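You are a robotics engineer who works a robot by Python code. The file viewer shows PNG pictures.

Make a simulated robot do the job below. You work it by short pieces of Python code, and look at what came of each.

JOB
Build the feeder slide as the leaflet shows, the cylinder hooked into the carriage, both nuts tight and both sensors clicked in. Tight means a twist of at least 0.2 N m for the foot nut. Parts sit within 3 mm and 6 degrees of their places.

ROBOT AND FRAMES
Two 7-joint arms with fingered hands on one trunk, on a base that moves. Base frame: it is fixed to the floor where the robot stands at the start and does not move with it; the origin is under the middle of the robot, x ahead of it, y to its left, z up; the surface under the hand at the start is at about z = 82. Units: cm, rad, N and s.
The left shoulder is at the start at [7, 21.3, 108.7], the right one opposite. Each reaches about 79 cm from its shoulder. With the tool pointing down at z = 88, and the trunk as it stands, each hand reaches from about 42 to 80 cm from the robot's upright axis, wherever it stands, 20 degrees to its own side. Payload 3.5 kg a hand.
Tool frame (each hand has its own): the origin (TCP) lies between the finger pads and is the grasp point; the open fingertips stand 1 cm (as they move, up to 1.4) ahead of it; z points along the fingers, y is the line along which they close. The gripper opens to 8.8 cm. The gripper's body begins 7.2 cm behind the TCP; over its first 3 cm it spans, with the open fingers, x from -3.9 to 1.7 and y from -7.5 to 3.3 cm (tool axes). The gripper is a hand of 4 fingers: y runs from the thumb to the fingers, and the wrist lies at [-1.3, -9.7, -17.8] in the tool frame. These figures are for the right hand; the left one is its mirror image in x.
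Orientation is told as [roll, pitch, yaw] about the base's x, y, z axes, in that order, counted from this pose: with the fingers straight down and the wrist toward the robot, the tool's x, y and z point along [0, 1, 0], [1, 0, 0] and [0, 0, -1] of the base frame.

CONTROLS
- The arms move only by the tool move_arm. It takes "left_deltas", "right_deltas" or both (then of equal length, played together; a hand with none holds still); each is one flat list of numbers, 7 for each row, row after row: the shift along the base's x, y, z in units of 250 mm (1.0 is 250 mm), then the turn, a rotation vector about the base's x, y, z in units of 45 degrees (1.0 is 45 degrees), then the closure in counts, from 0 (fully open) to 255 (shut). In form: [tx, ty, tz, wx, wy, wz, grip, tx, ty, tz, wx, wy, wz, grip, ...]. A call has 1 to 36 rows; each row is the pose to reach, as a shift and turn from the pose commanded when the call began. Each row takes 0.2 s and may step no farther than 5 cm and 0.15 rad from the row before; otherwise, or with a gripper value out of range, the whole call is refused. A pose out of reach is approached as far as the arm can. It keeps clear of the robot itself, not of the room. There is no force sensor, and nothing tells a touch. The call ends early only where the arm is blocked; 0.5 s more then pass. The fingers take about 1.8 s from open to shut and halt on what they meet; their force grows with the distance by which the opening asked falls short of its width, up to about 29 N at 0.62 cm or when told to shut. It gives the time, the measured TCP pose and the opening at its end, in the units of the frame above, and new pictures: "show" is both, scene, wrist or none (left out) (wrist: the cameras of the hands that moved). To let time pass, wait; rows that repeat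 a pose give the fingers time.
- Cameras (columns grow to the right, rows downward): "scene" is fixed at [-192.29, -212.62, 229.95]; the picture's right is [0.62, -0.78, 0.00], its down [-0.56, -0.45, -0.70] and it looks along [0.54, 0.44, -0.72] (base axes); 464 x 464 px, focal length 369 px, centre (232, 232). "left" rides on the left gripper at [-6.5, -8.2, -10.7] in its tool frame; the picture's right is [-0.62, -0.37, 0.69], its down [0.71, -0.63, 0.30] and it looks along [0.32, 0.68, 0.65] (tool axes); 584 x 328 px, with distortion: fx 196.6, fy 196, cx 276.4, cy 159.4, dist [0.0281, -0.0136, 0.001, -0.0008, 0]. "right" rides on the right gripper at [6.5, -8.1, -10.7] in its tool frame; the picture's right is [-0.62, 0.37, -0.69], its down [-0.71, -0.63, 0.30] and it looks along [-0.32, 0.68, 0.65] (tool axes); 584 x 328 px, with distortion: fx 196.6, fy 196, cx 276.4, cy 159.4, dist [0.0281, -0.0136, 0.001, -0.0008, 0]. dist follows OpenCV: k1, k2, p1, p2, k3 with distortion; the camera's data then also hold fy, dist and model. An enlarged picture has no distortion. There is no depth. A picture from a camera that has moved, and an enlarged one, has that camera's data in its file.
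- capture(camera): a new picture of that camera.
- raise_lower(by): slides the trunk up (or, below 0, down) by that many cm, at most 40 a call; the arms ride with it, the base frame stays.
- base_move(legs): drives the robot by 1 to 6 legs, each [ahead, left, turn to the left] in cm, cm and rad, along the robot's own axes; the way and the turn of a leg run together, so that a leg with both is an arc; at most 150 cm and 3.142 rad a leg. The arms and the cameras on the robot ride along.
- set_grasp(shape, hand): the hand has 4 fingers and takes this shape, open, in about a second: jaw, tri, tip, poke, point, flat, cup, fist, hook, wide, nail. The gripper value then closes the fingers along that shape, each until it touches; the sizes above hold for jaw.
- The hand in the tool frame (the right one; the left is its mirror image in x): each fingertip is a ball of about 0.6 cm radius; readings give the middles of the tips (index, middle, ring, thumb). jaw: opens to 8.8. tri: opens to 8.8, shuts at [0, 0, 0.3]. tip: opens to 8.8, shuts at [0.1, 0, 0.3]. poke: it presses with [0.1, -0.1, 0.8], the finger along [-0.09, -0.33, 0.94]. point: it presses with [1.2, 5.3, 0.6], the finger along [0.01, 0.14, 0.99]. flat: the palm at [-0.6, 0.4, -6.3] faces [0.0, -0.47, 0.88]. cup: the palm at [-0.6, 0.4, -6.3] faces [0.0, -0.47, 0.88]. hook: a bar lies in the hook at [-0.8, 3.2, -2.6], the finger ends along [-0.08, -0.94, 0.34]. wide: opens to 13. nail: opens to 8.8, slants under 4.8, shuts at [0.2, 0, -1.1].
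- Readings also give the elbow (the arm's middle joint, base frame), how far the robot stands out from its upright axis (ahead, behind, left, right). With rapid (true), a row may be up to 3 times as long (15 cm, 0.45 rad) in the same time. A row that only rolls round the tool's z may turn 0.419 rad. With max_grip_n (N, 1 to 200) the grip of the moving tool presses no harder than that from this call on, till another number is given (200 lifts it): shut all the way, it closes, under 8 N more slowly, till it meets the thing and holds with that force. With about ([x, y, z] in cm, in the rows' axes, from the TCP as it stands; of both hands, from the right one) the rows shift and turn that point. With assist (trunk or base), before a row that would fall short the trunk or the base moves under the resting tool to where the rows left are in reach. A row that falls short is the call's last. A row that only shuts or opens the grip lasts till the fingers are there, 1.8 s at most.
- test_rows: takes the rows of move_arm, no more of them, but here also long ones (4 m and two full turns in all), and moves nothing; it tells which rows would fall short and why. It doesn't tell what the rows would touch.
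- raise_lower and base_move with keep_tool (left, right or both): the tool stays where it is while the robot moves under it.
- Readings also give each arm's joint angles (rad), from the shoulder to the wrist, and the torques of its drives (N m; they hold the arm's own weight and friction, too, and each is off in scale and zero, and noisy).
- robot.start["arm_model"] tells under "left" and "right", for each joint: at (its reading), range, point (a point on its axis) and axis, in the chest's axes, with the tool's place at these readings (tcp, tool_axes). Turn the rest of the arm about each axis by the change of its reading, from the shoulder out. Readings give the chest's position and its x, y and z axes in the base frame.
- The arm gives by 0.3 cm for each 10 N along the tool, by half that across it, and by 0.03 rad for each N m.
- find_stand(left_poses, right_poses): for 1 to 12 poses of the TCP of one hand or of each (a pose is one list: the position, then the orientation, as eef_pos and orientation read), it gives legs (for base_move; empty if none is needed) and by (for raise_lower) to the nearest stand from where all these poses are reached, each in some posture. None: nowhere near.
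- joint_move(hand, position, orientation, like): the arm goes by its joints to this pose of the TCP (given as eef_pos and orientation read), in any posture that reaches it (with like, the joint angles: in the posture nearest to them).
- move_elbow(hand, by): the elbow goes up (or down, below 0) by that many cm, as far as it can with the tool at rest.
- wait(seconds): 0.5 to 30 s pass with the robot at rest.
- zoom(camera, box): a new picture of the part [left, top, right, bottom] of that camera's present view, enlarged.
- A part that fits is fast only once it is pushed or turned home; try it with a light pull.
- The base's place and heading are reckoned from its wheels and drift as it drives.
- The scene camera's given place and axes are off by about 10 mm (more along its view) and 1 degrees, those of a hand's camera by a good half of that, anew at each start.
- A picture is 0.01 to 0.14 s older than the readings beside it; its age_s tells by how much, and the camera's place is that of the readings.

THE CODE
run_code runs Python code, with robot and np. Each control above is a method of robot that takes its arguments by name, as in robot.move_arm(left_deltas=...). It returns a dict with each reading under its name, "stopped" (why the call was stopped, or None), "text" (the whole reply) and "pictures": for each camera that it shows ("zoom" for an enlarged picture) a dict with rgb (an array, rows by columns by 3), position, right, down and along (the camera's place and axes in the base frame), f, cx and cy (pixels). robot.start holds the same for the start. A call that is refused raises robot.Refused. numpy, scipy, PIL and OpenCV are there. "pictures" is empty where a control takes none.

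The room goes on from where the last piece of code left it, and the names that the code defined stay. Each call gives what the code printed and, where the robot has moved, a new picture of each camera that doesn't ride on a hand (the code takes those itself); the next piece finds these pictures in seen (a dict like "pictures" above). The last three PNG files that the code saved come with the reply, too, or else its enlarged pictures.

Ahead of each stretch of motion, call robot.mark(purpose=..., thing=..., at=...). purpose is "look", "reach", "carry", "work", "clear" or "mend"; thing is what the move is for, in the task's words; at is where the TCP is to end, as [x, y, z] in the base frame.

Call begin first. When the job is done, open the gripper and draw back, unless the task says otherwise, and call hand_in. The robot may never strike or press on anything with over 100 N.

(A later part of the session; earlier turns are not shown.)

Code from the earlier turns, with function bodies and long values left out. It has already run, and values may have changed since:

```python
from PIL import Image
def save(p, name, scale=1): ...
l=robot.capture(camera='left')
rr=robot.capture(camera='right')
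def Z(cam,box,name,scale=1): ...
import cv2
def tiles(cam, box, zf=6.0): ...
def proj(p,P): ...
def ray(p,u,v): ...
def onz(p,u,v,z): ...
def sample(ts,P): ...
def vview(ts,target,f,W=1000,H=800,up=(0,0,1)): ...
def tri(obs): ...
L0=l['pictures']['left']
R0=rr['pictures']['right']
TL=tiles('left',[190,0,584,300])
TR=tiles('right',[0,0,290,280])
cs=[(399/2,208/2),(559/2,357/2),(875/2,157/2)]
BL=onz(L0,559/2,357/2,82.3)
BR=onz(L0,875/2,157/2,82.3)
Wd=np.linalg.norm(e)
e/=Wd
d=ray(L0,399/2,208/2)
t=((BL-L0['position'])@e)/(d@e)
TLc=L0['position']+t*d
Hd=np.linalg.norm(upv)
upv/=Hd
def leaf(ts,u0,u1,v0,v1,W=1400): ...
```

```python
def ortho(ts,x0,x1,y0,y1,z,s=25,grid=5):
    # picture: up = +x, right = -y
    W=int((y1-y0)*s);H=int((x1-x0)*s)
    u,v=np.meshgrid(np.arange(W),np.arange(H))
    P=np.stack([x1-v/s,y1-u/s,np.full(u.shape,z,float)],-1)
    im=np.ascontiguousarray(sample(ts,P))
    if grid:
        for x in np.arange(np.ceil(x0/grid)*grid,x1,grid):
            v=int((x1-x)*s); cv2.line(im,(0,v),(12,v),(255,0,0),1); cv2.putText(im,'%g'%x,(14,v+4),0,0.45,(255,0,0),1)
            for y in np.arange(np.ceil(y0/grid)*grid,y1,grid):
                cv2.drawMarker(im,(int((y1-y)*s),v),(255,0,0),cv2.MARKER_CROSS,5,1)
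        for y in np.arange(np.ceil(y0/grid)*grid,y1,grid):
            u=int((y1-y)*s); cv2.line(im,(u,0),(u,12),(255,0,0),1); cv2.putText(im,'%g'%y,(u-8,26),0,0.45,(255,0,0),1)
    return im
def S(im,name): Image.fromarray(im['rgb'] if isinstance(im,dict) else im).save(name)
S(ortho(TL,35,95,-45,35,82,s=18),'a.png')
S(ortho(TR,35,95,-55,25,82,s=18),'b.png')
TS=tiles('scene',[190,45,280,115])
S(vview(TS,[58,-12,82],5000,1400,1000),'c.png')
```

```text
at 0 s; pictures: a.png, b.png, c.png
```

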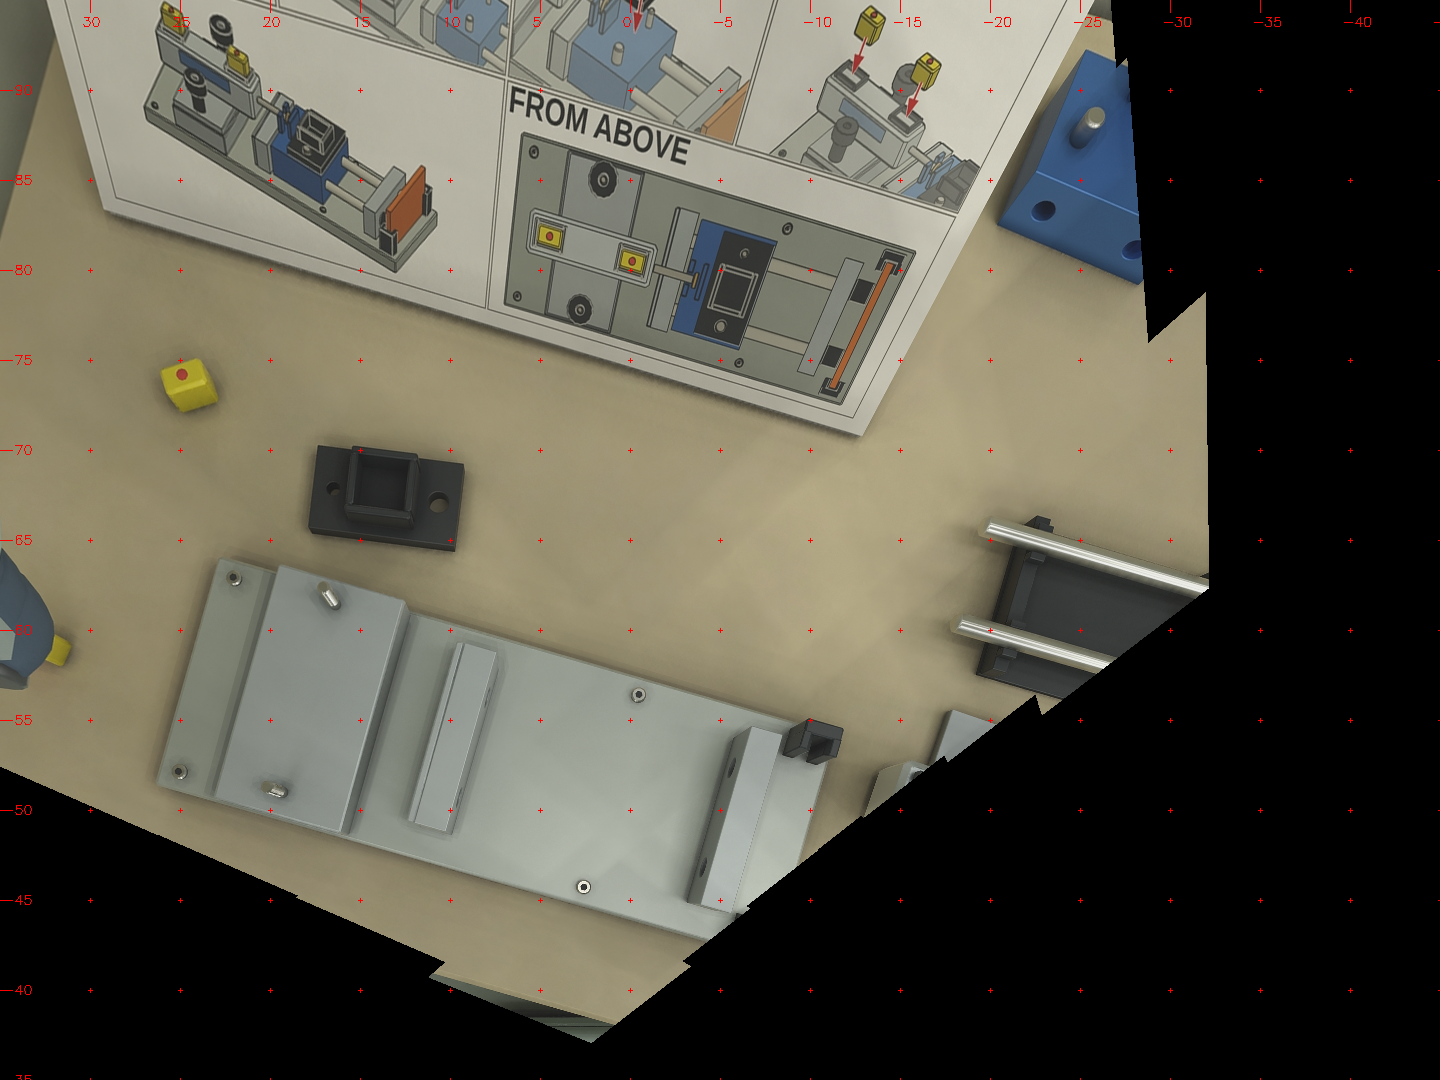

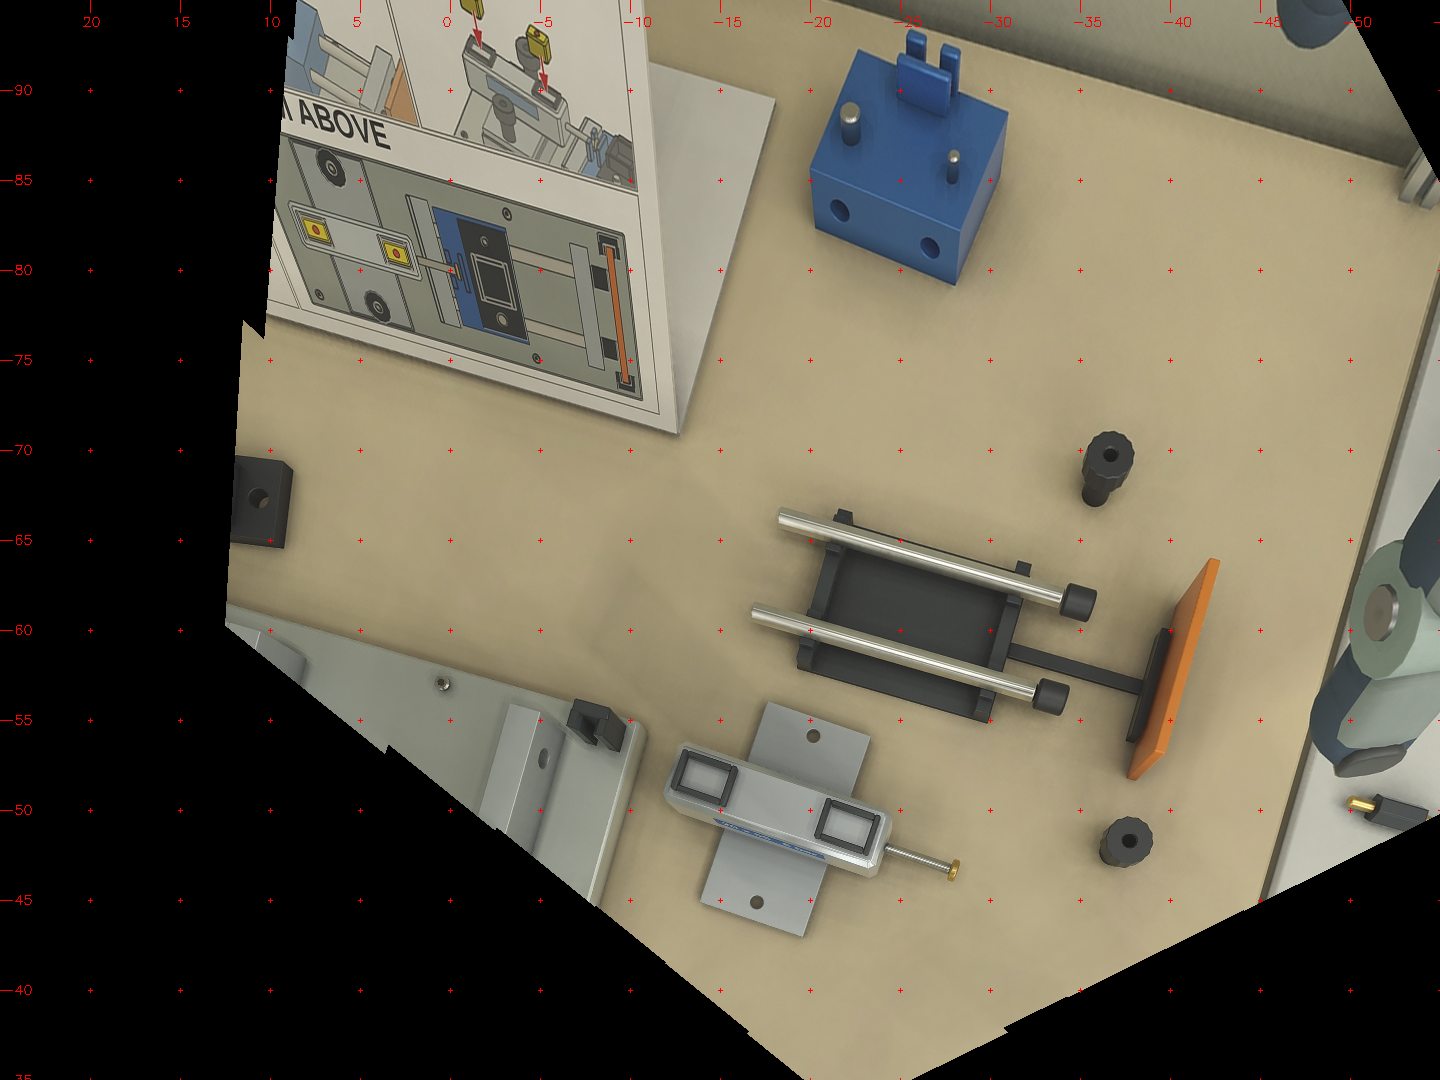

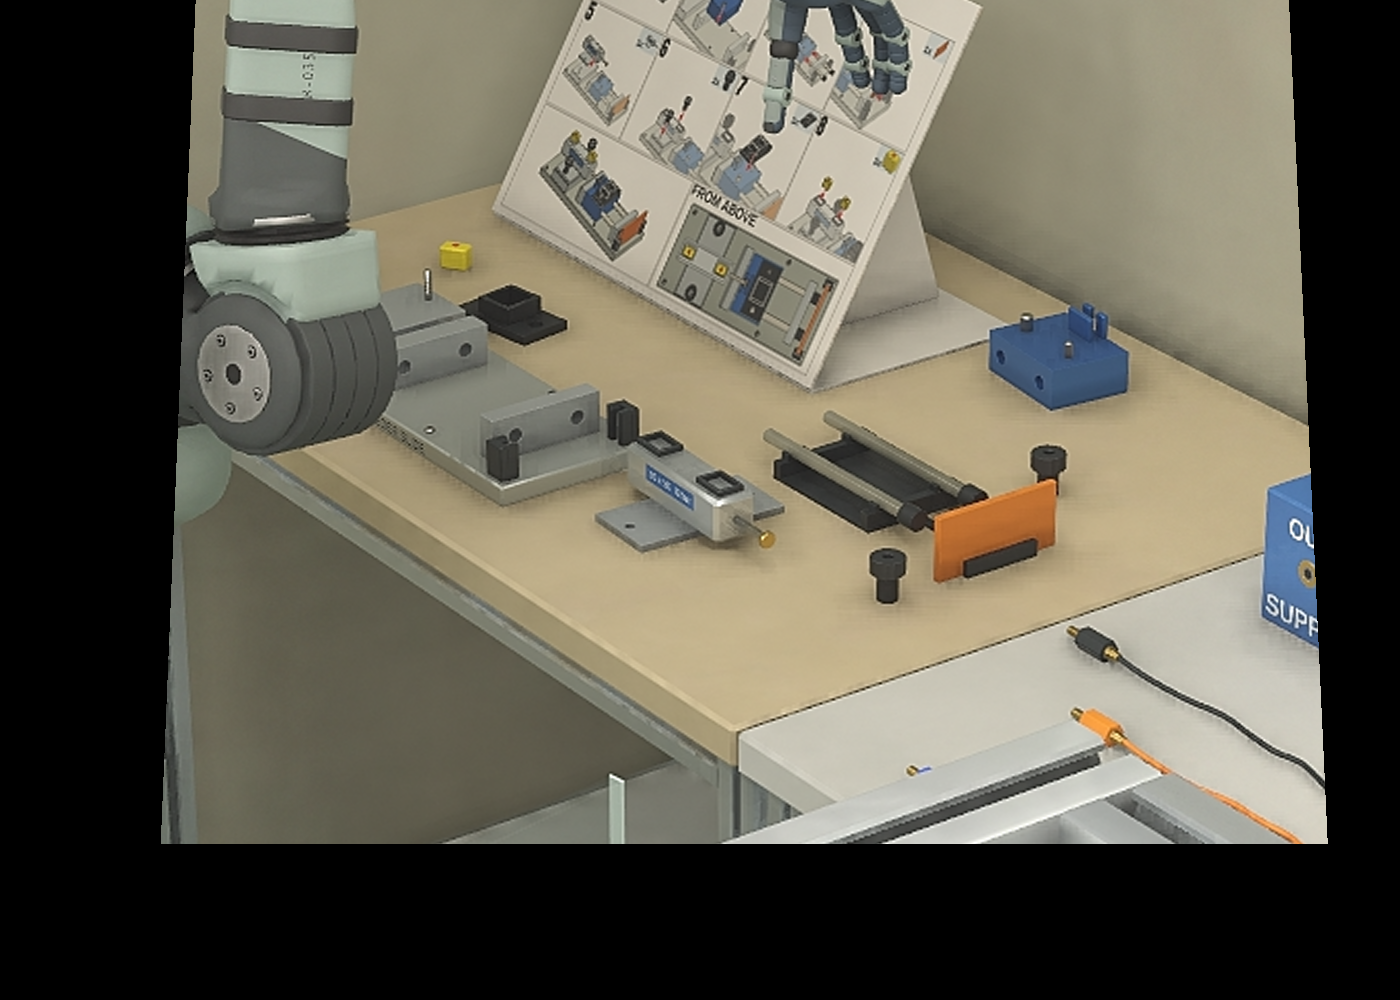

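```python
TL+=tiles('left',[487,0,584,328])+tiles('left',[280,273,584,328])
TR+=tiles('right',[0,0,97,150])
def VV(ts,target,span,W=1000,H=800,up=(0,0,1),name=None):
    dist=np.linalg.norm(np.asarray(target,float)-ts[0]['position'])
    v=vview(ts,target,W*dist/span,W,H,up)
    if name: 
        S(ticks(v['rgb']),name)
    return v
def ticks(im):
    im=np.ascontiguousarray(im.copy()); H,W=im.shape[:2]
    for x in range(0,W,100):
        cv2.line(im,(x,0),(x,8),(255,0,0),1); cv2.putText(im,str(x),(x-12,20),0,0.4,(255,0,0),1)
        for y in range(100,H,100): 
            if x>0: im[y,x-1:x+2]=(255,0,0); im[y-1:y+2,x]=(255,0,0)
    for y in range(100,H,100):
        cv2.line(im,(0,y),(8,y),(255,0,0),1); cv2.putText(im,str(y),(10,y+4),0,0.4,(255,0,0),1)
    return im
vL1=VV(TL,[51,-7,84],20,1200,900,up=(1,0,0),name='a.png')
vR1=VV(TR,[51,-7,84],20,1200,900,up=(1,0,0),name='b.png')
vS1=VV(TS,[53,-3,82],40,1200,800,name='c.png')
```

```text
at 0 s; pictures: a.png, b.png, c.png
```

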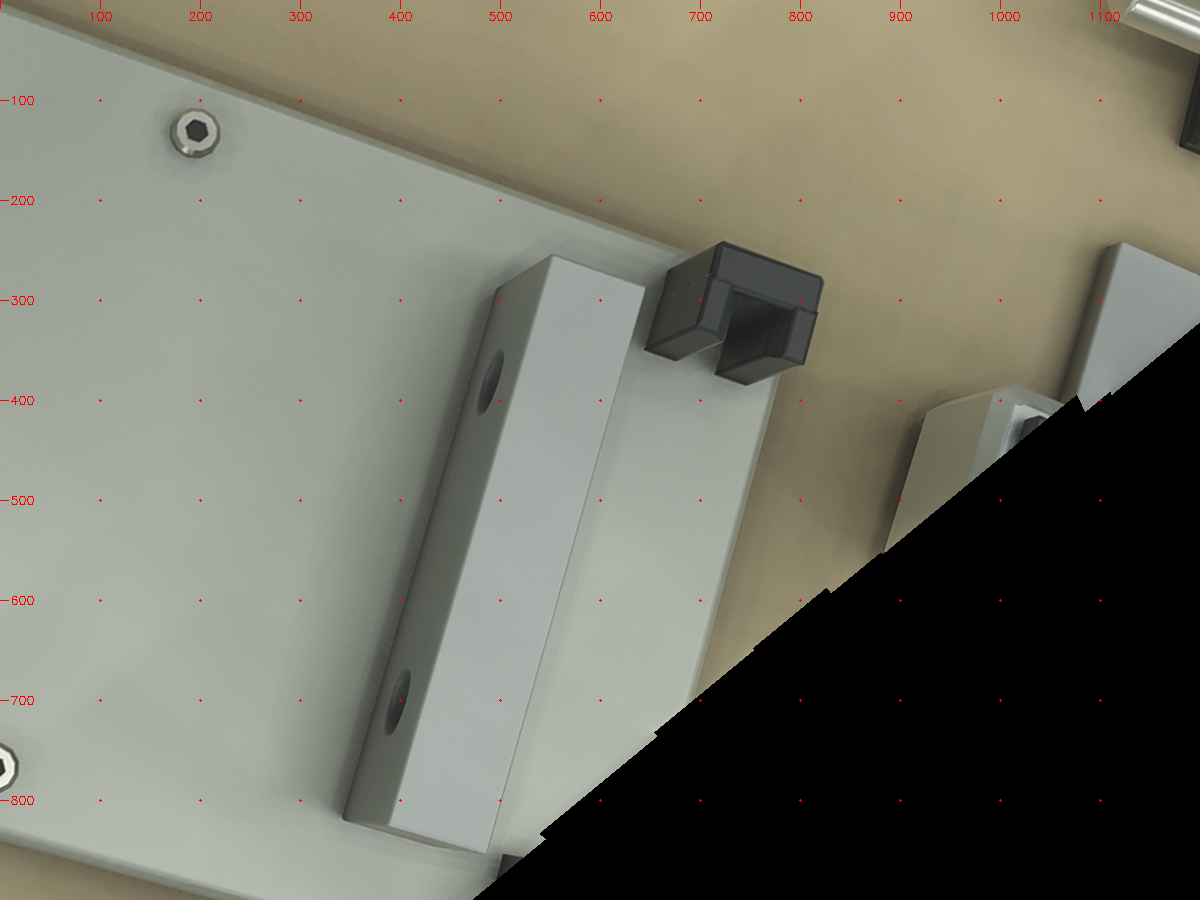

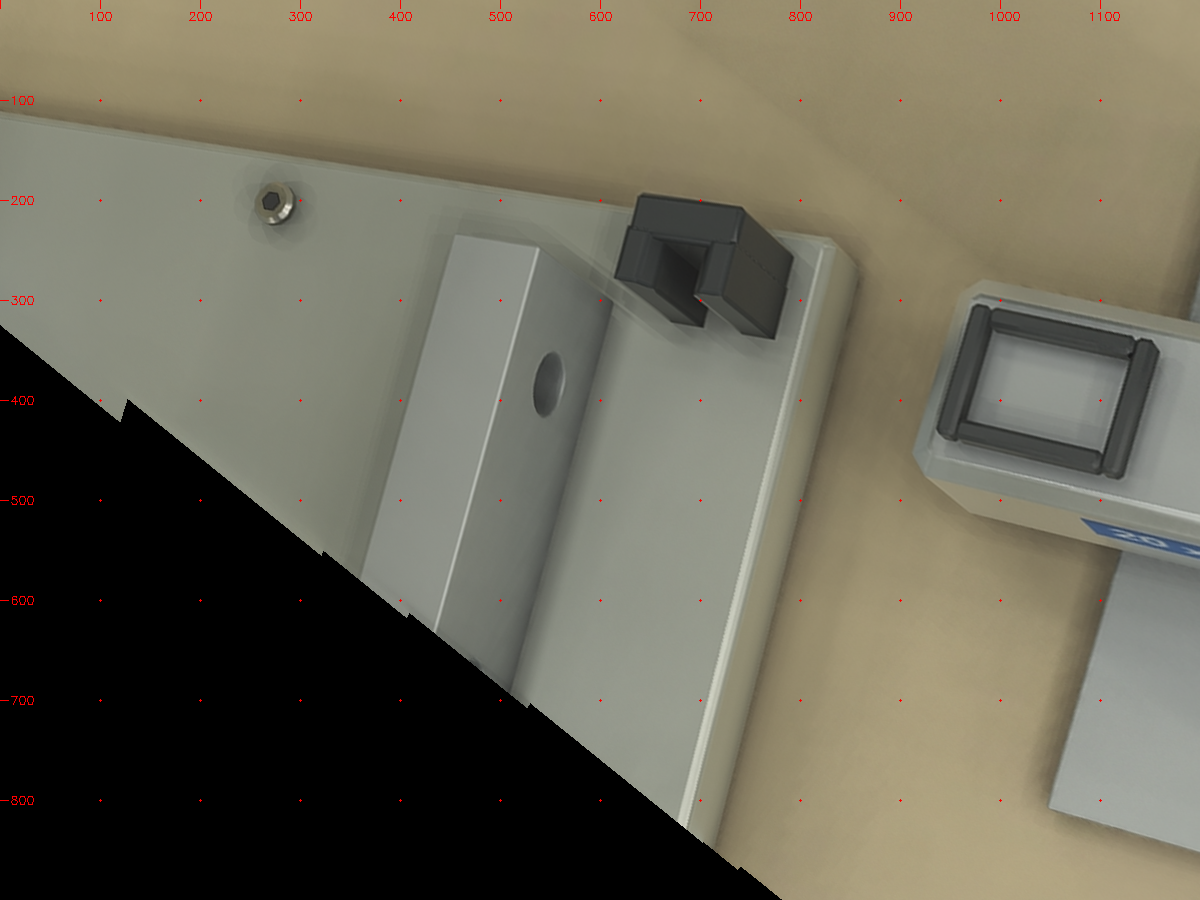

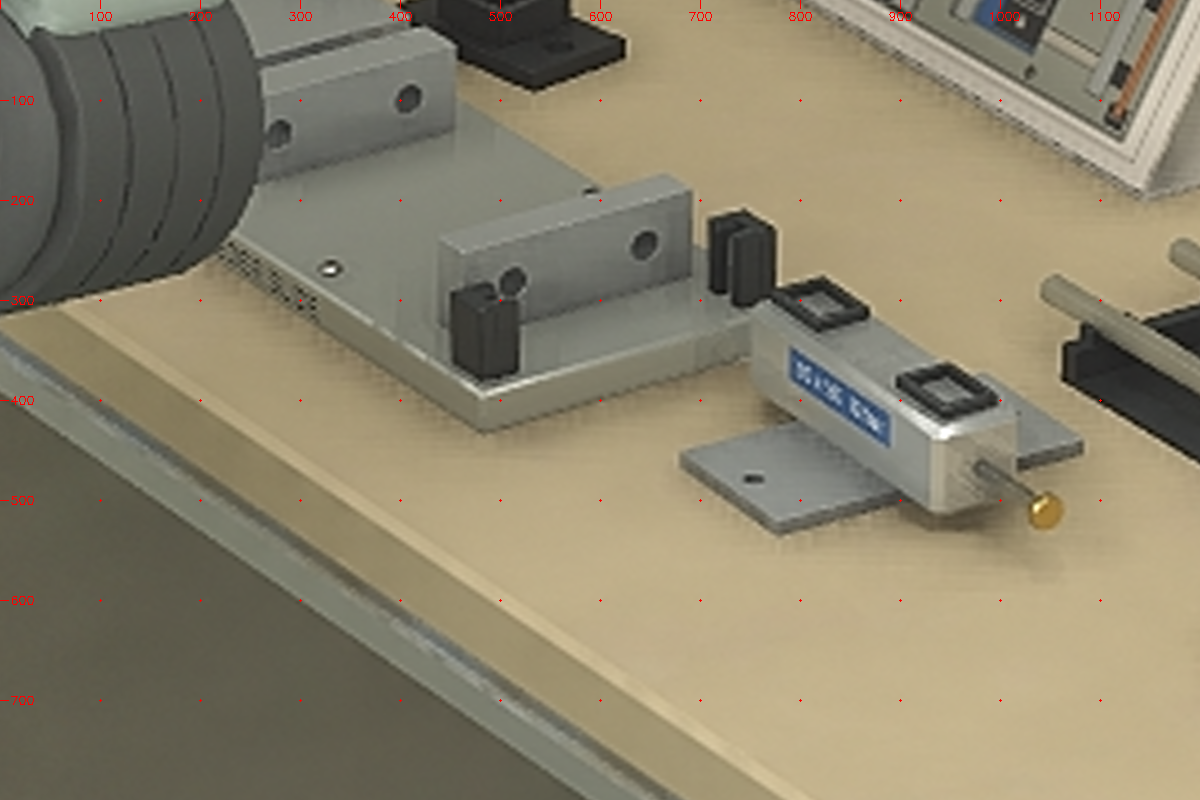

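```python
np.set_printoptions(precision=2,suppress=True,linewidth=160)
prs={'screw':((197,131),(271,201)),'blkTL':((553,255),(456,235)),'blkTR':((645,287),(539,247)),'postTL':((722,242),(640,193)),'postTR':((823,277),(742,207))}
for k,(a,b) in prs.items(): print(k,tri([(vL1,*a),(vR1,*b)]))
vL2=VV(TL,[57,15,84],22,1300,1000,up=(1,0,0),name='a.png')
vR2=VV(TR,[83,-25,85],16,1100,900,name='b.png')
vR3=VV(TR,[55,-28,84],34,1400,1100,up=(1,0,0),name='c.png')
```

```text
screw (array([56.27, -0.32, 83.52]), [0.20788530673700567, 0.20788530673701955])
blkTL (array([53.93, -5.5 , 86.57]), [0.21289140674558335, 0.21289140674558196])
blkTR (array([53.5 , -7.  , 86.63]), [0.2200530793676086, 0.2200530793675987])
postTL (array([54.42, -8.52, 86.02]), [0.20847205412060332, 0.20847205412061667])
postTR (array([ 53.94, -10.26,  86.05]), [0.2060179330899274, 0.20601793308991584])
at 0 s; pictures: a.png, b.png, c.png
```

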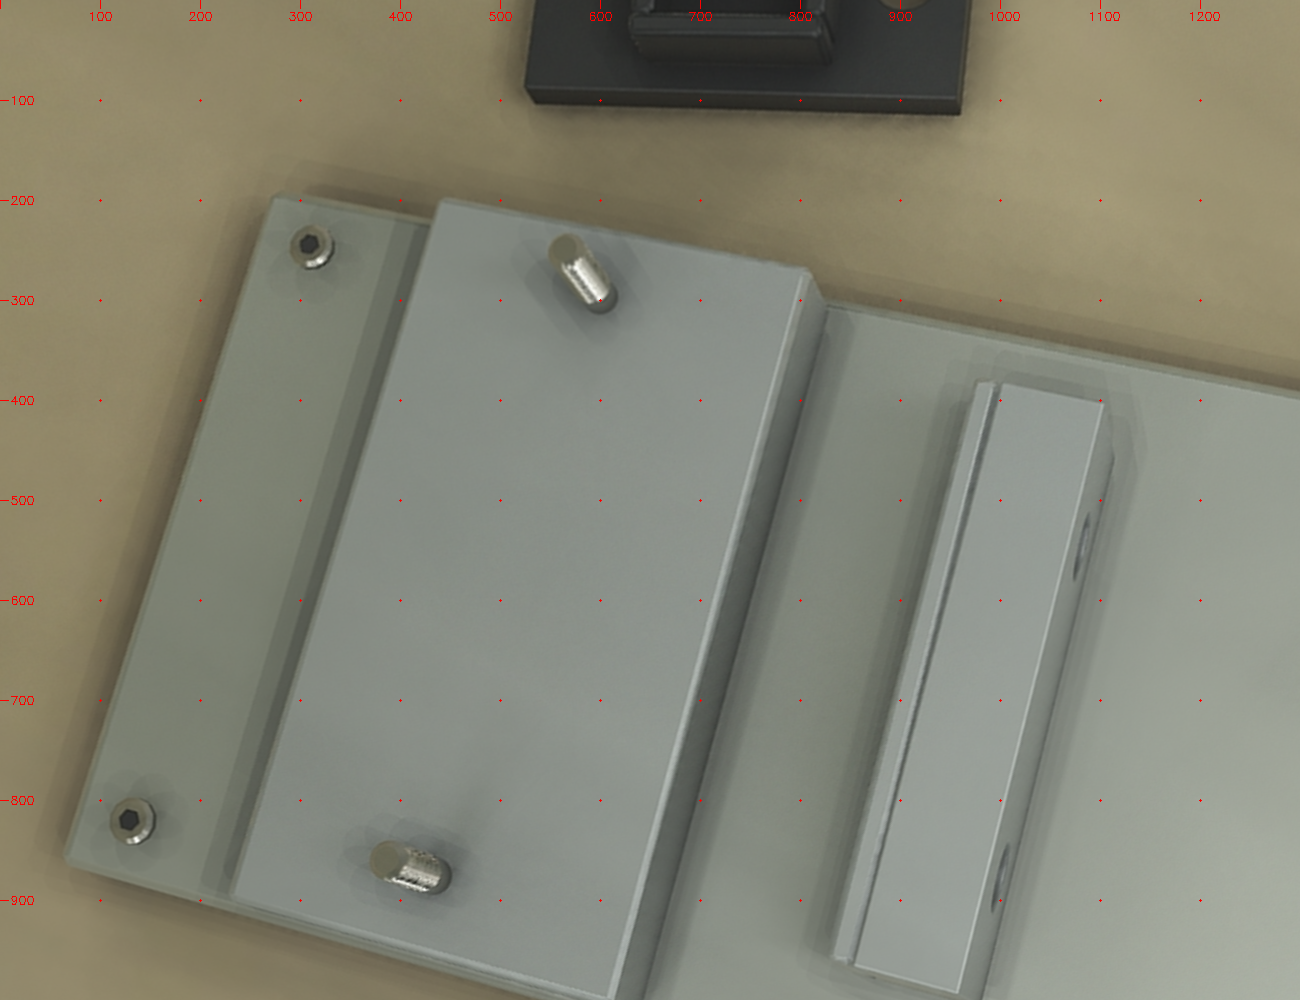

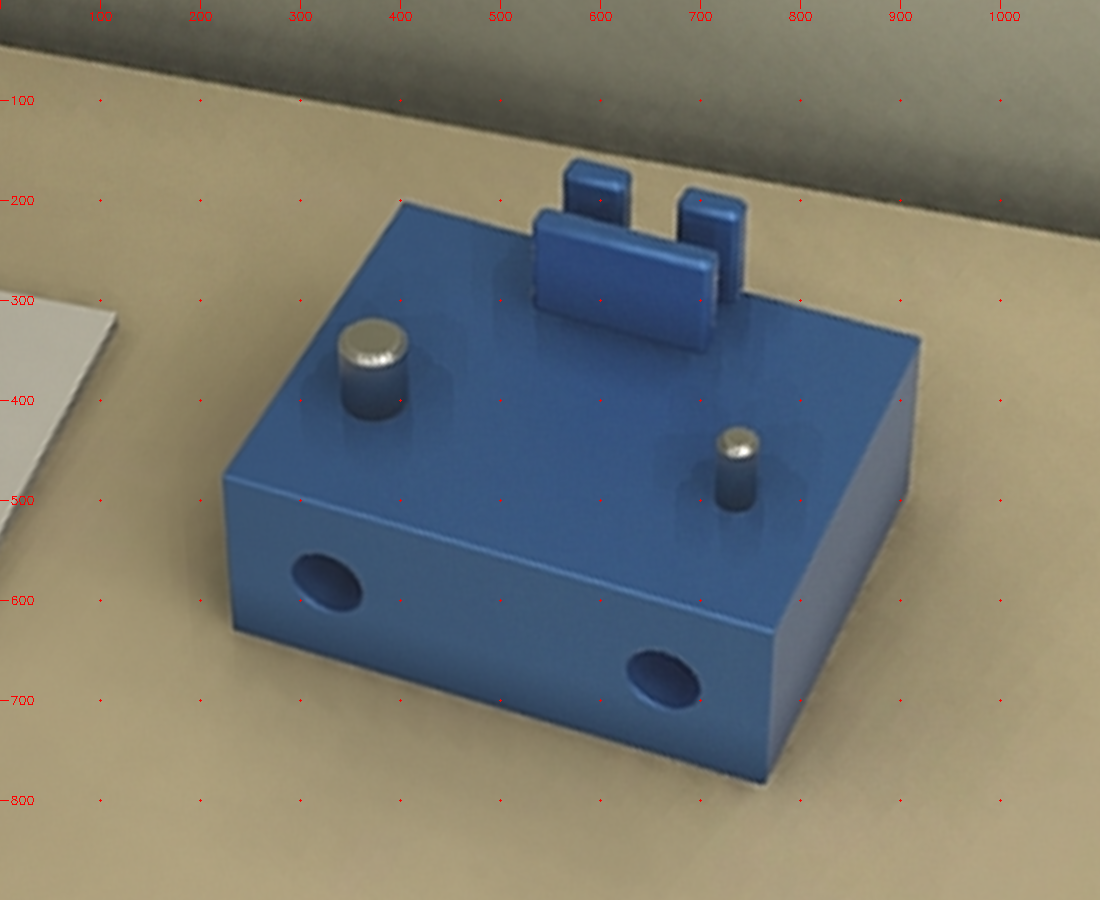

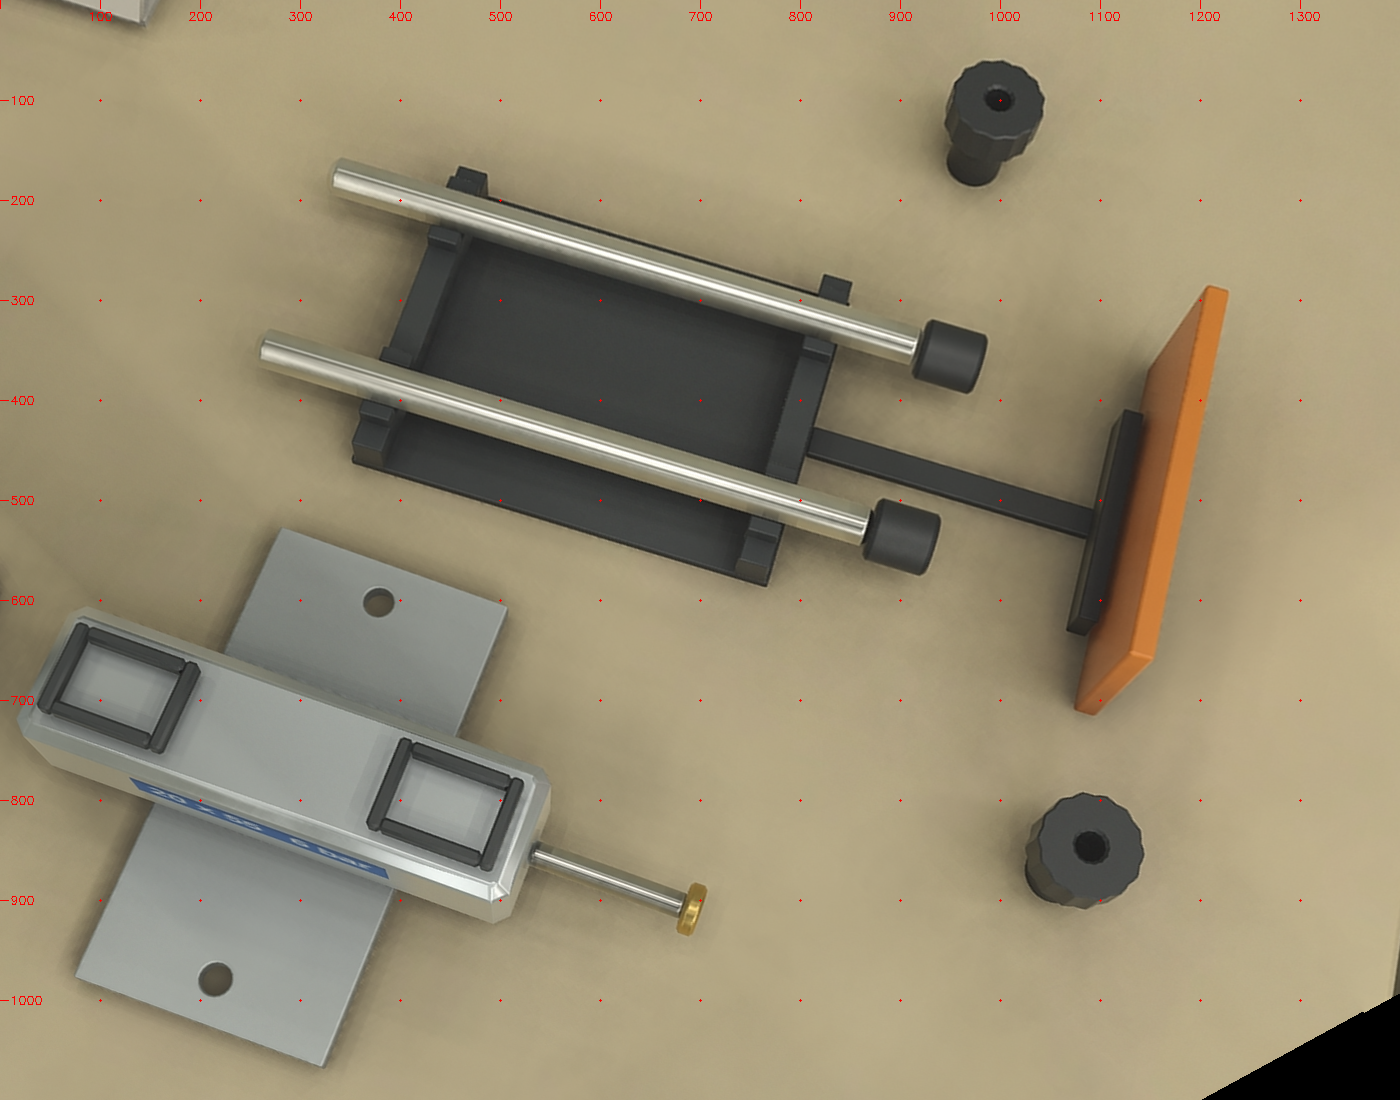

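```python
from scipy.spatial.transform import Rotation as Rot
from scipy.optimize import least_squares
AM=robot.start['arm_model']
R0T=np.array([[0,1,0],[1,0,0],[0,0,-1.]]).T
def Rm(rpy): return Rot.from_euler('xyz',rpy).as_matrix()@R0T
def rpy(R): return Rot.from_matrix(R@R0T.T).as_euler('xyz')
def Rz(a): return Rot.from_rotvec([0,0,a]).as_matrix()
def rv(v): return Rot.from_rotvec(v).as_matrix()
def fk(h,q,full=False):
    m=AM[h]; R=np.eye(3); t=np.zeros(3); pts=[];axs=[]
    for i in range(7):
        a=np.array(m['axis'][i]); a=a/np.linalg.norm(a); p=np.array(m['point'][i])
        pts.append(R@p+t); axs.append(R@a)
        Ri=cv2.Rodrigues(a*(q[i]-m['at'][i]))[0]; ti=p-Ri@p
        t=R@ti+t; R=R@Ri
    P=R@np.array(m['tcp'])+t; Rt=R@np.array(m['tool_axes']).T
    return (P,Rt,np.array(pts),np.array(axs)) if full else (P,Rt)
def ik(h,P,R,q0,it=60,marg=0.03):
    lim=np.array(AM[h]['range']); q=np.array(q0,float)
    for k in range(it):
        p,Rt,pts,axs=fk(h,q,True)
        er=np.r_[(P-p)/20,cv2.Rodrigues(R@Rt.T)[0].ravel()]
        if np.linalg.norm(er)<1e-3: break
        J=np.vstack([np.cross(axs,p-pts).T/20,axs.T])
        w=np.ones(7)
        for _ in range(3):
            Jw=J*w; dq=w*(Jw.T@np.linalg.solve(Jw@Jw.T+1e-3*np.eye(6),er))
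            bad=((q<=lim[:,0]+marg+1e-6)&(dq<0))|((q>=lim[:,1]-marg-1e-6)&(dq>0))
            if not bad.any(): break
            w[bad]=0
        s=min(1,0.3/max(1e-9,np.abs(dq).max()))
        q=np.clip(q+s*dq,lim[:,0]+marg,lim[:,1]-marg)
    return q,np.linalg.norm(er)
save(robot.zoom(camera='scene',box=[140,70,270,200])['pictures']['zoom'],'a.png',2)
save(robot.zoom(camera='scene',box=[140,0,230,90])['pictures']['zoom'],'b.png',2)
v=VV(TL,[66,22,83],24,1200,900,up=(1,0,0),name='c.png')
for k,a in {'s1':(310,244),'s2':(129,819)}.items(): print(k,onz(vL2,*a,83.52))
print(onz(vL1,197,131,83.52))
```

```text
s1 [62.35 21.46 83.52]
s2 [51.95 24.41 83.52]
[56.06 -0.27 83.52]
at 0 s; pictures: a.png, b.png, c.png
```

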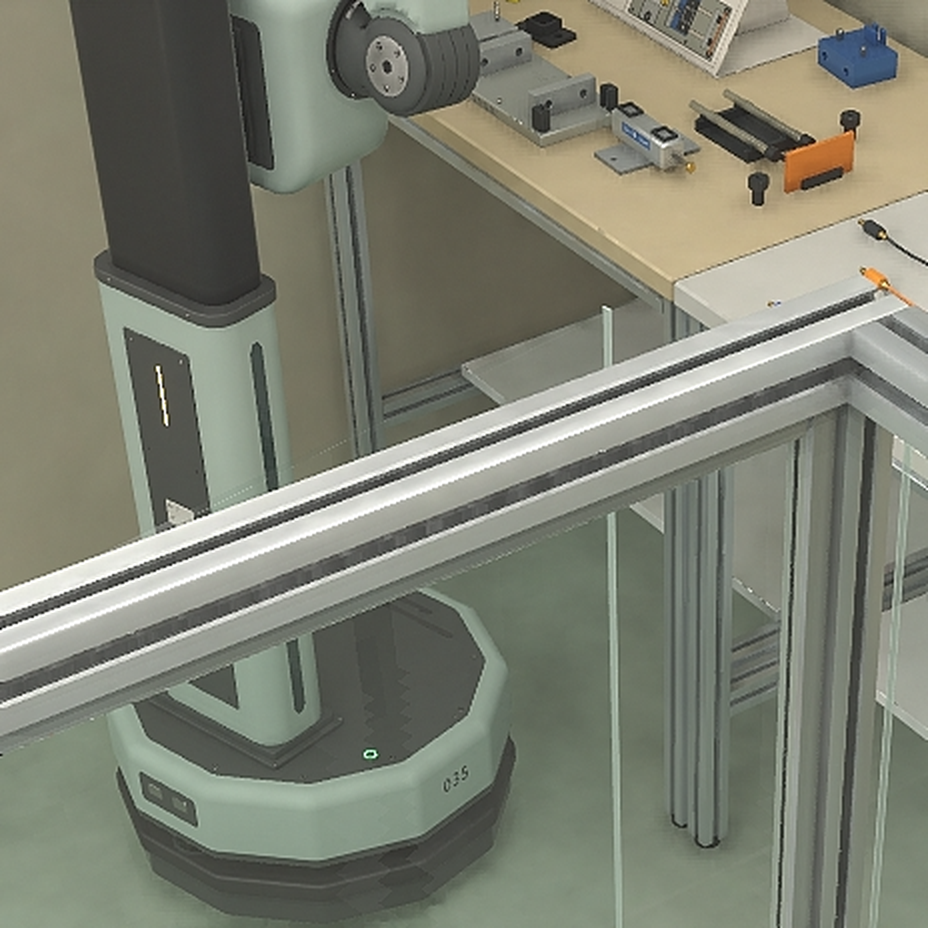

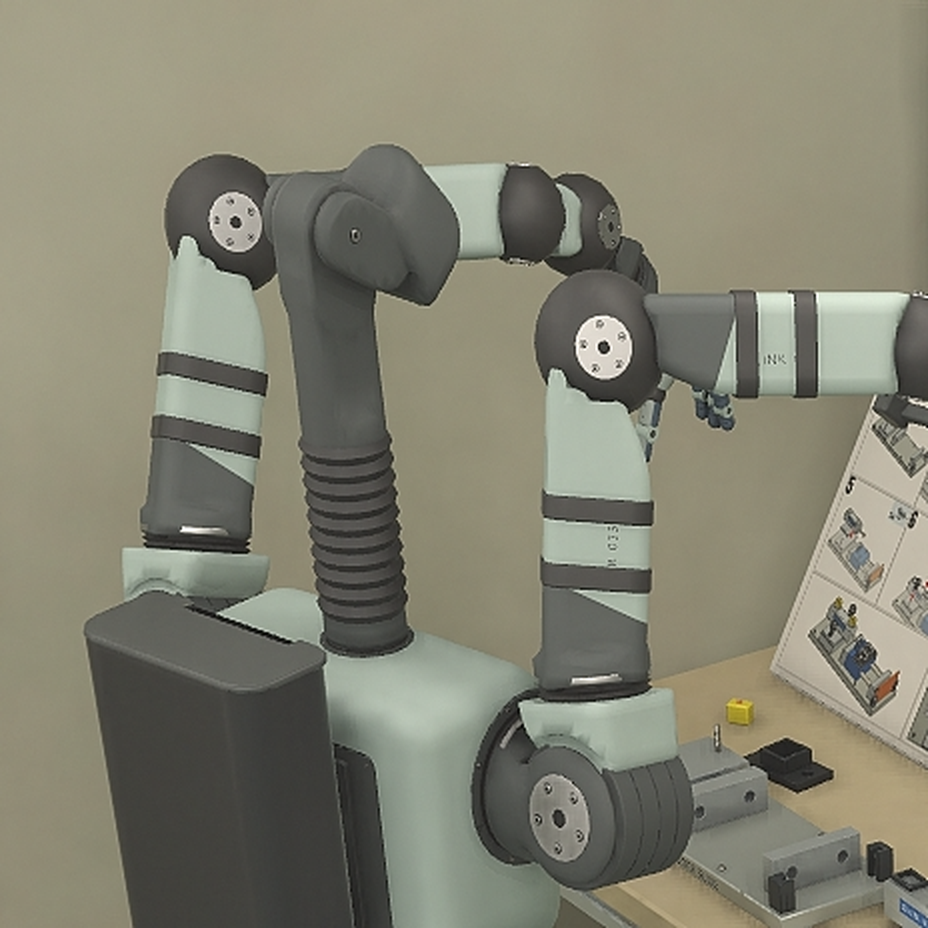

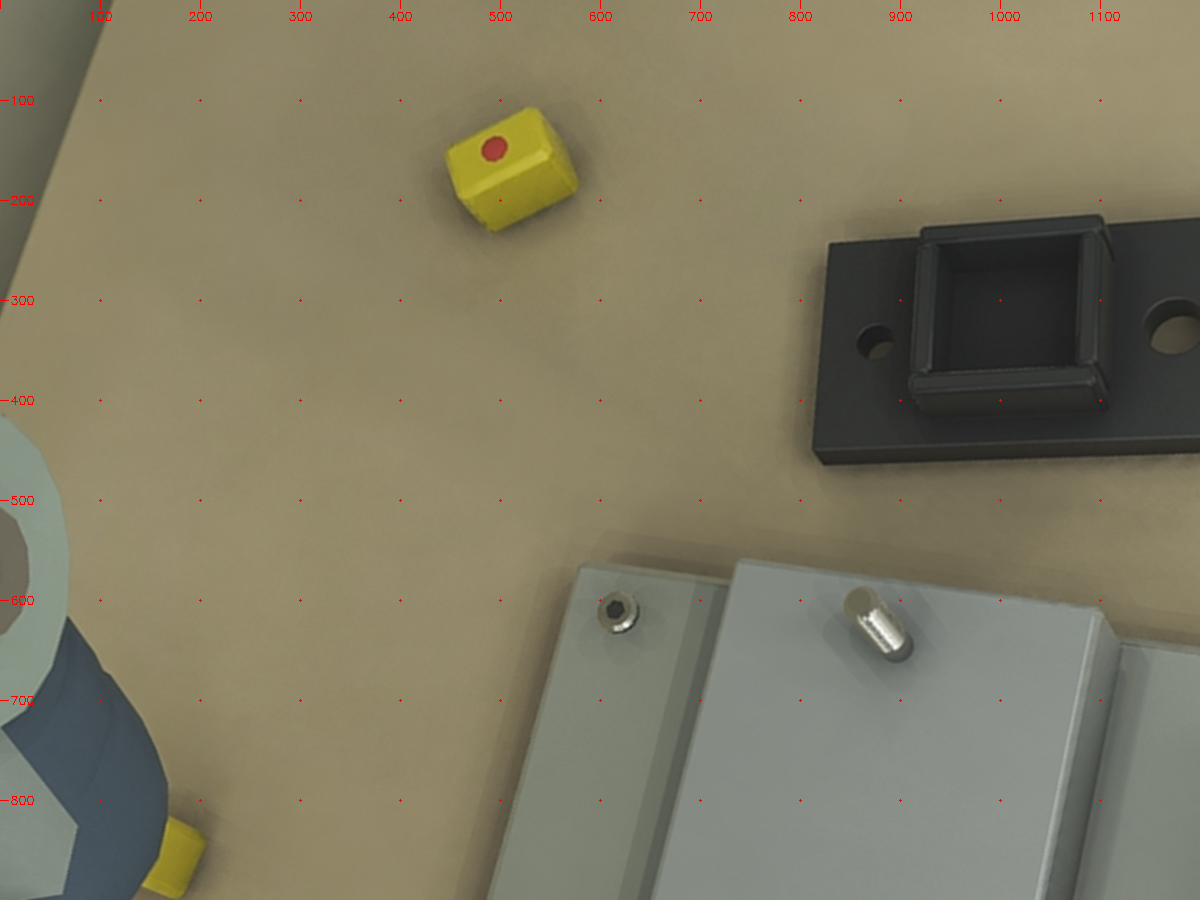

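```python
import time
D=np.pi/180
def Ry(a): return rv([0,a,0])
def Rx(a): return rv([a,0,0])
def Rt(yaw,tilt=0,roll=0):  # tilt>0: fingers side up (tool z leans to +y_tool)
    return Rz(yaw)@Ry(-tilt)@Rx(roll)@R0T
def tochest(stand,P,R):
    x,y,th,zc=stand; Rb=Rz(th)
    return Rb.T@(np.array(P,float)-[x,y,zc]),Rb.T@R
def chain(h,stand,poses,q0=None):
    q=np.array(AM[h]['at']) if q0 is None else q0
    out=[]
    for P,R in poses:
        Pc,Rc=tochest(stand,P,R)
        p0,R0_=fk(h,q); w=Rot.from_matrix(Rc@R0_.T).as_rotvec()
        n=int(max(np.linalg.norm(Pc-p0)/8,np.linalg.norm(w)/0.3))+1
        for k in range(1,n+1):
            q,e_=ik(h,p0+(Pc-p0)*k/n,rv(w*k/n)@R0_,q,it=15 if k<n else 60)
        out.append((q.copy(),e_))
    return out
def yawrange(h,stand,P,y0):
    q,e_=chain(h,stand,[(P,Rt(y0))])[0]
    if e_>0.01: return None
    res=[]
    for sg in(-1,1):
        qq=q;y=y0
        while abs(y-y0)<3.2:
            Pc,Rc=tochest(stand,P,Rt(y+sg*10*D)); q2,e_=ik(h,Pc,Rc,qq,it=30)
            if e_>0.01: break
            qq=q2;y+=sg*10*D
        res.append(round(y/D))
    return res
t0=time.time()
for stand in [(10,0,0,108.5),(12,0,-16*D,108.5),(12,5,0,108.5),(14,5,0,108.5),(14,10,0,108.5),(12,5,15*D,108.5),(14,5,0,118),(18,18,0,108.5),(18,18,0,118)]:
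    o=chain('right',stand,[([83.2,-25.3,85.7],Rt(-22*D,15*D)),([53,4,92],Rt(74*D,15*D)),([53,4,87],Rt(74*D,15*D))])
    print(np.array(stand),[round(x[1],3) for x in o],'R',yawrange('right',stand,[51,19.5,89],45*D),yawrange('right',stand,[61,16.5,89],45*D),'L',yawrange('left',stand,[51,19.5,89],0),yawrange('left',stand,[61,16.5,89],0))
print(time.time()-t0)
```

```text
[ 10.    0.    0.  108.5] [np.float64(0.0), np.float64(0.0), np.float64(0.0)] R [25, 135] [5, 115] L [-190, 190] [-190, 110]
[ 12.     0.    -0.28 108.5 ] [np.float64(0.0), np.float64(0.0), np.float64(0.0)] R None None L None [-190, 190]
[ 12.    5.    0.  108.5] [np.float64(0.0), np.float64(0.0), np.float64(0.0)] R [5, 165] [-5, 145] L None [-190, 100]
[ 14.    5.    0.  108.5] [np.float64(0.0), np.float64(0.0), np.float64(0.0)] R [15, 165] [-5, 155] L None [-190, 110]
[ 14.   10.    0.  108.5] [np.float64(0.0), np.float64(0.0), np.float64(0.0)] R [-5, 185] [-25, 175] L None [-190, 80]
[ 12.     5.     0.26 108.5 ] [np.float64(0.0), np.float64(0.0), np.float64(0.0)] R [-15, 225] [-35, 235] L [-190, 100] [-170, 60]
[ 14   5   0 118] [np.float64(0.0), np.float64(0.0), np.float64(0.0)] R [15, 155] [-5, 145] L None [-190, 120]
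[ 18.   18.    0.  108.5] [np.float64(0.001), np.float64(0.0), np.float64(0.0)] R [-35, 205] [-65, 225] L [0, 70] [-190, 50]
[ 18  18   0 118] [np.float64(0.0), np.float64(0.0), np.float64(0.0)] R [-5, 195] [-55, 215] L [-190, 20] [-190, 40]
4.895782709121704
at 0 s; pictures: none, as the robot has not moved
```

```python
st=robot.start
def pose(r,h): return np.array(r[h+'_eef_pos'],float),Rm(r[h+'_orientation'])
def tipsW(r,h):
    P,R=pose(r,h); return P+np.array(r[h+'_fingertips'])@R.T
def circ(im,v,X,rad,col=(0,255,0)):
    uv,z=proj(v,X); cv2.circle(im,(int(uv[0]*16),int(uv[1]*16)),int(rad*v['f']/z*16),col,1,cv2.LINE_AA,4)
ims=[]
for h,p in(('left',L0),('right',R0)):
    T=tipsW(st,h); P,R=pose(st,h)
    print(h,R.T@(p['position']-P))
    row=[]
    for X in (T[1],T[3]):
        uv,_=proj(p,X); ts=tiles(h,[uv[0]-45,uv[1]-40,uv[0]+45,uv[1]+40])
        v=VV(ts,X,6,500,450,up=(1,0,0)); im=v['rgb'].copy()
        for t in T: circ(im,v,t,0.6)
        row.append(im)
    ims.append(np.hstack(row))
S(np.vstack(ims),'a.png')
```

```text
left [ -6.55  -8.25 -10.74]
right [  6.48  -8.08 -10.7 ]
at 0 s; pictures: a.png
```

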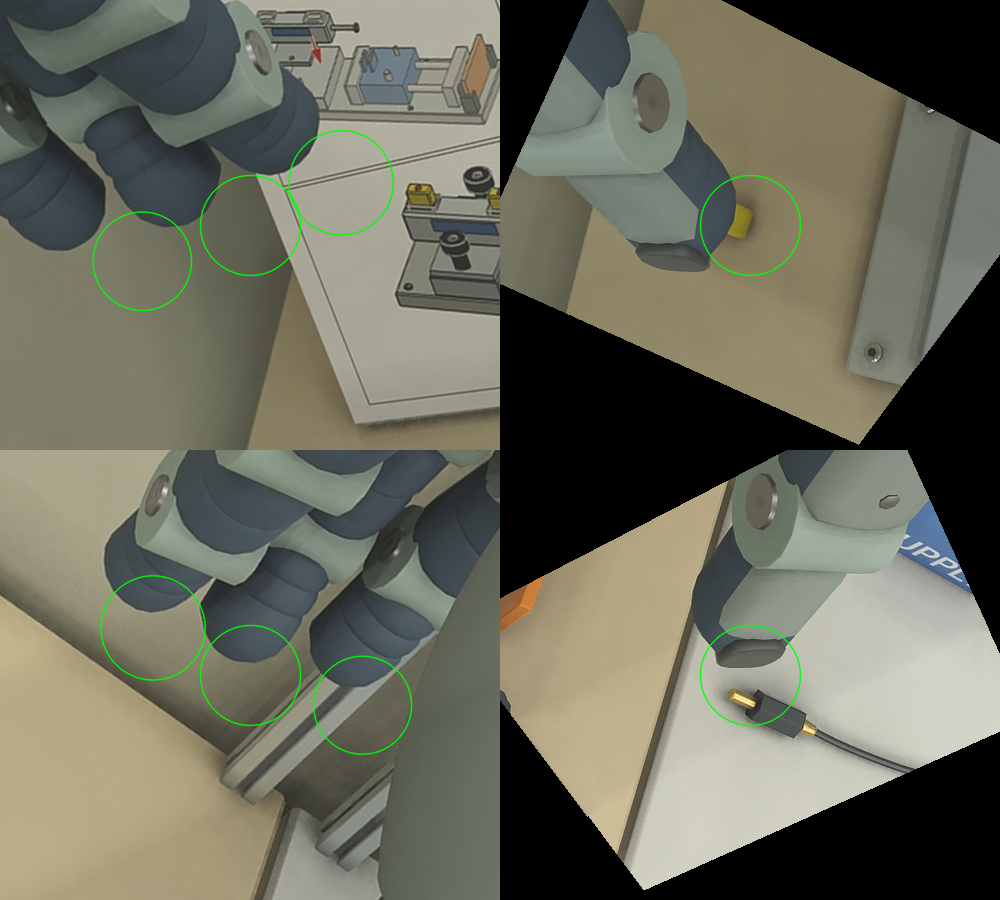

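```python
cmd={h:list(pose(st,h))+[0.0] for h in('left','right')}
for h in cmd: cmd[h][1]=Rm([0,0,0])
last=st
def G(w): return float(np.clip(255*(1-w/8.8),0,255))
def plan(h,wps,smooth=True):
    # wps: (P,R,grip,speed cm/row[,rad/row]); None keeps the value
    P,R,g=cmd[h]; out=[]
    for w in wps:
        P1=P if w[0] is None else np.array(w[0],float); R1=R if w[1] is None else w[1]; g1=g if w[2] is None else w[2]
        sp=w[3] if len(w)>3 else 3.5; rs=w[4] if len(w)>4 else 0.13
        wv=Rot.from_matrix(R1@R.T).as_rotvec()
        n=max(1,int(np.ceil(max(np.linalg.norm(P1-P)/sp,np.linalg.norm(wv)/rs)-1e-6)))
        for k in range(1,n+1): out.append((P+(P1-P)*k/n,rv(wv*k/n)@R,g+(g1-g)*k/n))
        P,R,g=P1,R1,g1
    if smooth and len(out)>2:
        ex=[tuple(cmd[h])]+out+[out[-1]]; o2=[]
        for i in range(len(ex)):
            a=ex[max(i-1,0)];b=ex[i];c=ex[min(i+1,len(ex)-1)]
            if i==0: continue
            wa=Rot.from_matrix(a[1]@b[1].T).as_rotvec(); wc=Rot.from_matrix(c[1]@b[1].T).as_rotvec()
            o2.append((.25*a[0]+.5*b[0]+.25*c[0],rv(.25*(wa+wc))@b[1],b[2]))
        out=o2
    return out
def flat(h,rows):
    P,R,g=cmd[h]; o=[]
    for p,r,gg in rows: o+=list((p-P)/25)+list(Rot.from_matrix(r@R.T).as_rotvec()/(np.pi/4))+[float(round(gg))]
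    return [float(x) for x in o]
def show(r,hs=('left','right')):
    print('t',r['time'],'stopped:',r['stopped'],'chest',r['chest position'])
    for h in hs:
        P,R=pose(r,h); print(h,P,'rpy',np.array(r[h+'_orientation'])/D,'w',r[h+'_gripper_width'],'err',P-cmd[h][0],Rot.from_matrix(R@cmd[h][1].T).as_rotvec()/D,'q',np.array(r[h+'_joint angles']))
def run(rows,test=False,quiet=False,**kw):
    global last
    n=max(len(v) for v in rows.values())
    rows={h:v+[v[-1]]*(n-len(v)) for h,v in rows.items()}
    if test:
        r=robot.test_rows(**{h+'_deltas':flat(h,v[:36]) for h,v in rows.items()}); print(n,'rows;',r['text']); return r
    for i in range(0,n,36):
        r=robot.move_arm(**{h+'_deltas':flat(h,v[i:i+36]) for h,v in rows.items()},**kw); last=r
        if r['stopped']:
            print(r['text'])
            for h,v in rows.items(): cmd[h]=list(pose(r,h))+[v[i:i+36][-1][2]]
            break
        for h,v in rows.items(): cmd[h]=list(v[i:i+36][-1])
    if not quiet: show(r,list(rows))
    return r
def go(left=None,right=None,smooth=True,**kw):
    rows={}
    if left: rows['left']=plan('left',left,smooth)
    if right: rows['right']=plan('right',right,smooth)
    return run(rows,**kw)
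h1=onz(vR3,378,602,82.5);h2=onz(vR3,215,979,82.5);print(h1,h2,np.linalg.norm(h1-h2),np.arctan2(*(h1-h2)[1::-1])/D)
go(left=[([52,-3,106],Rt(-10*D),G(7.5),3.5),([49.3,-18.3,95],Rt(-19*D),G(6.5),3)],test=True)
go(left=[([52,-3,106],Rt(-10*D),G(7.5),3.5),([49.3,-18.3,84.5],Rt(-19*D),G(6.5),3)],test=True)
```

```text
[ 53.96 -20.2   82.5 ] [ 44.83 -17.1   82.5 ] 9.647992214095293 -18.75743546720704
13 rows; every row is in reach
left fingertips at the last pose, as now bent (base frame): [[53.6, -20.4, 94.9], [54.1, -19.1, 94.8], [54.6, -17.8, 95.1], [44.4, -16.7, 95.0]]
15 rows; every row is in reach
left fingertips at the last pose, as now bent (base frame): [[53.6, -20.4, 84.4], [54.1, -19.1, 84.3], [54.6, -17.8, 84.6], [44.4, -16.7, 84.5]]
at 0 s; pictures: scene
```

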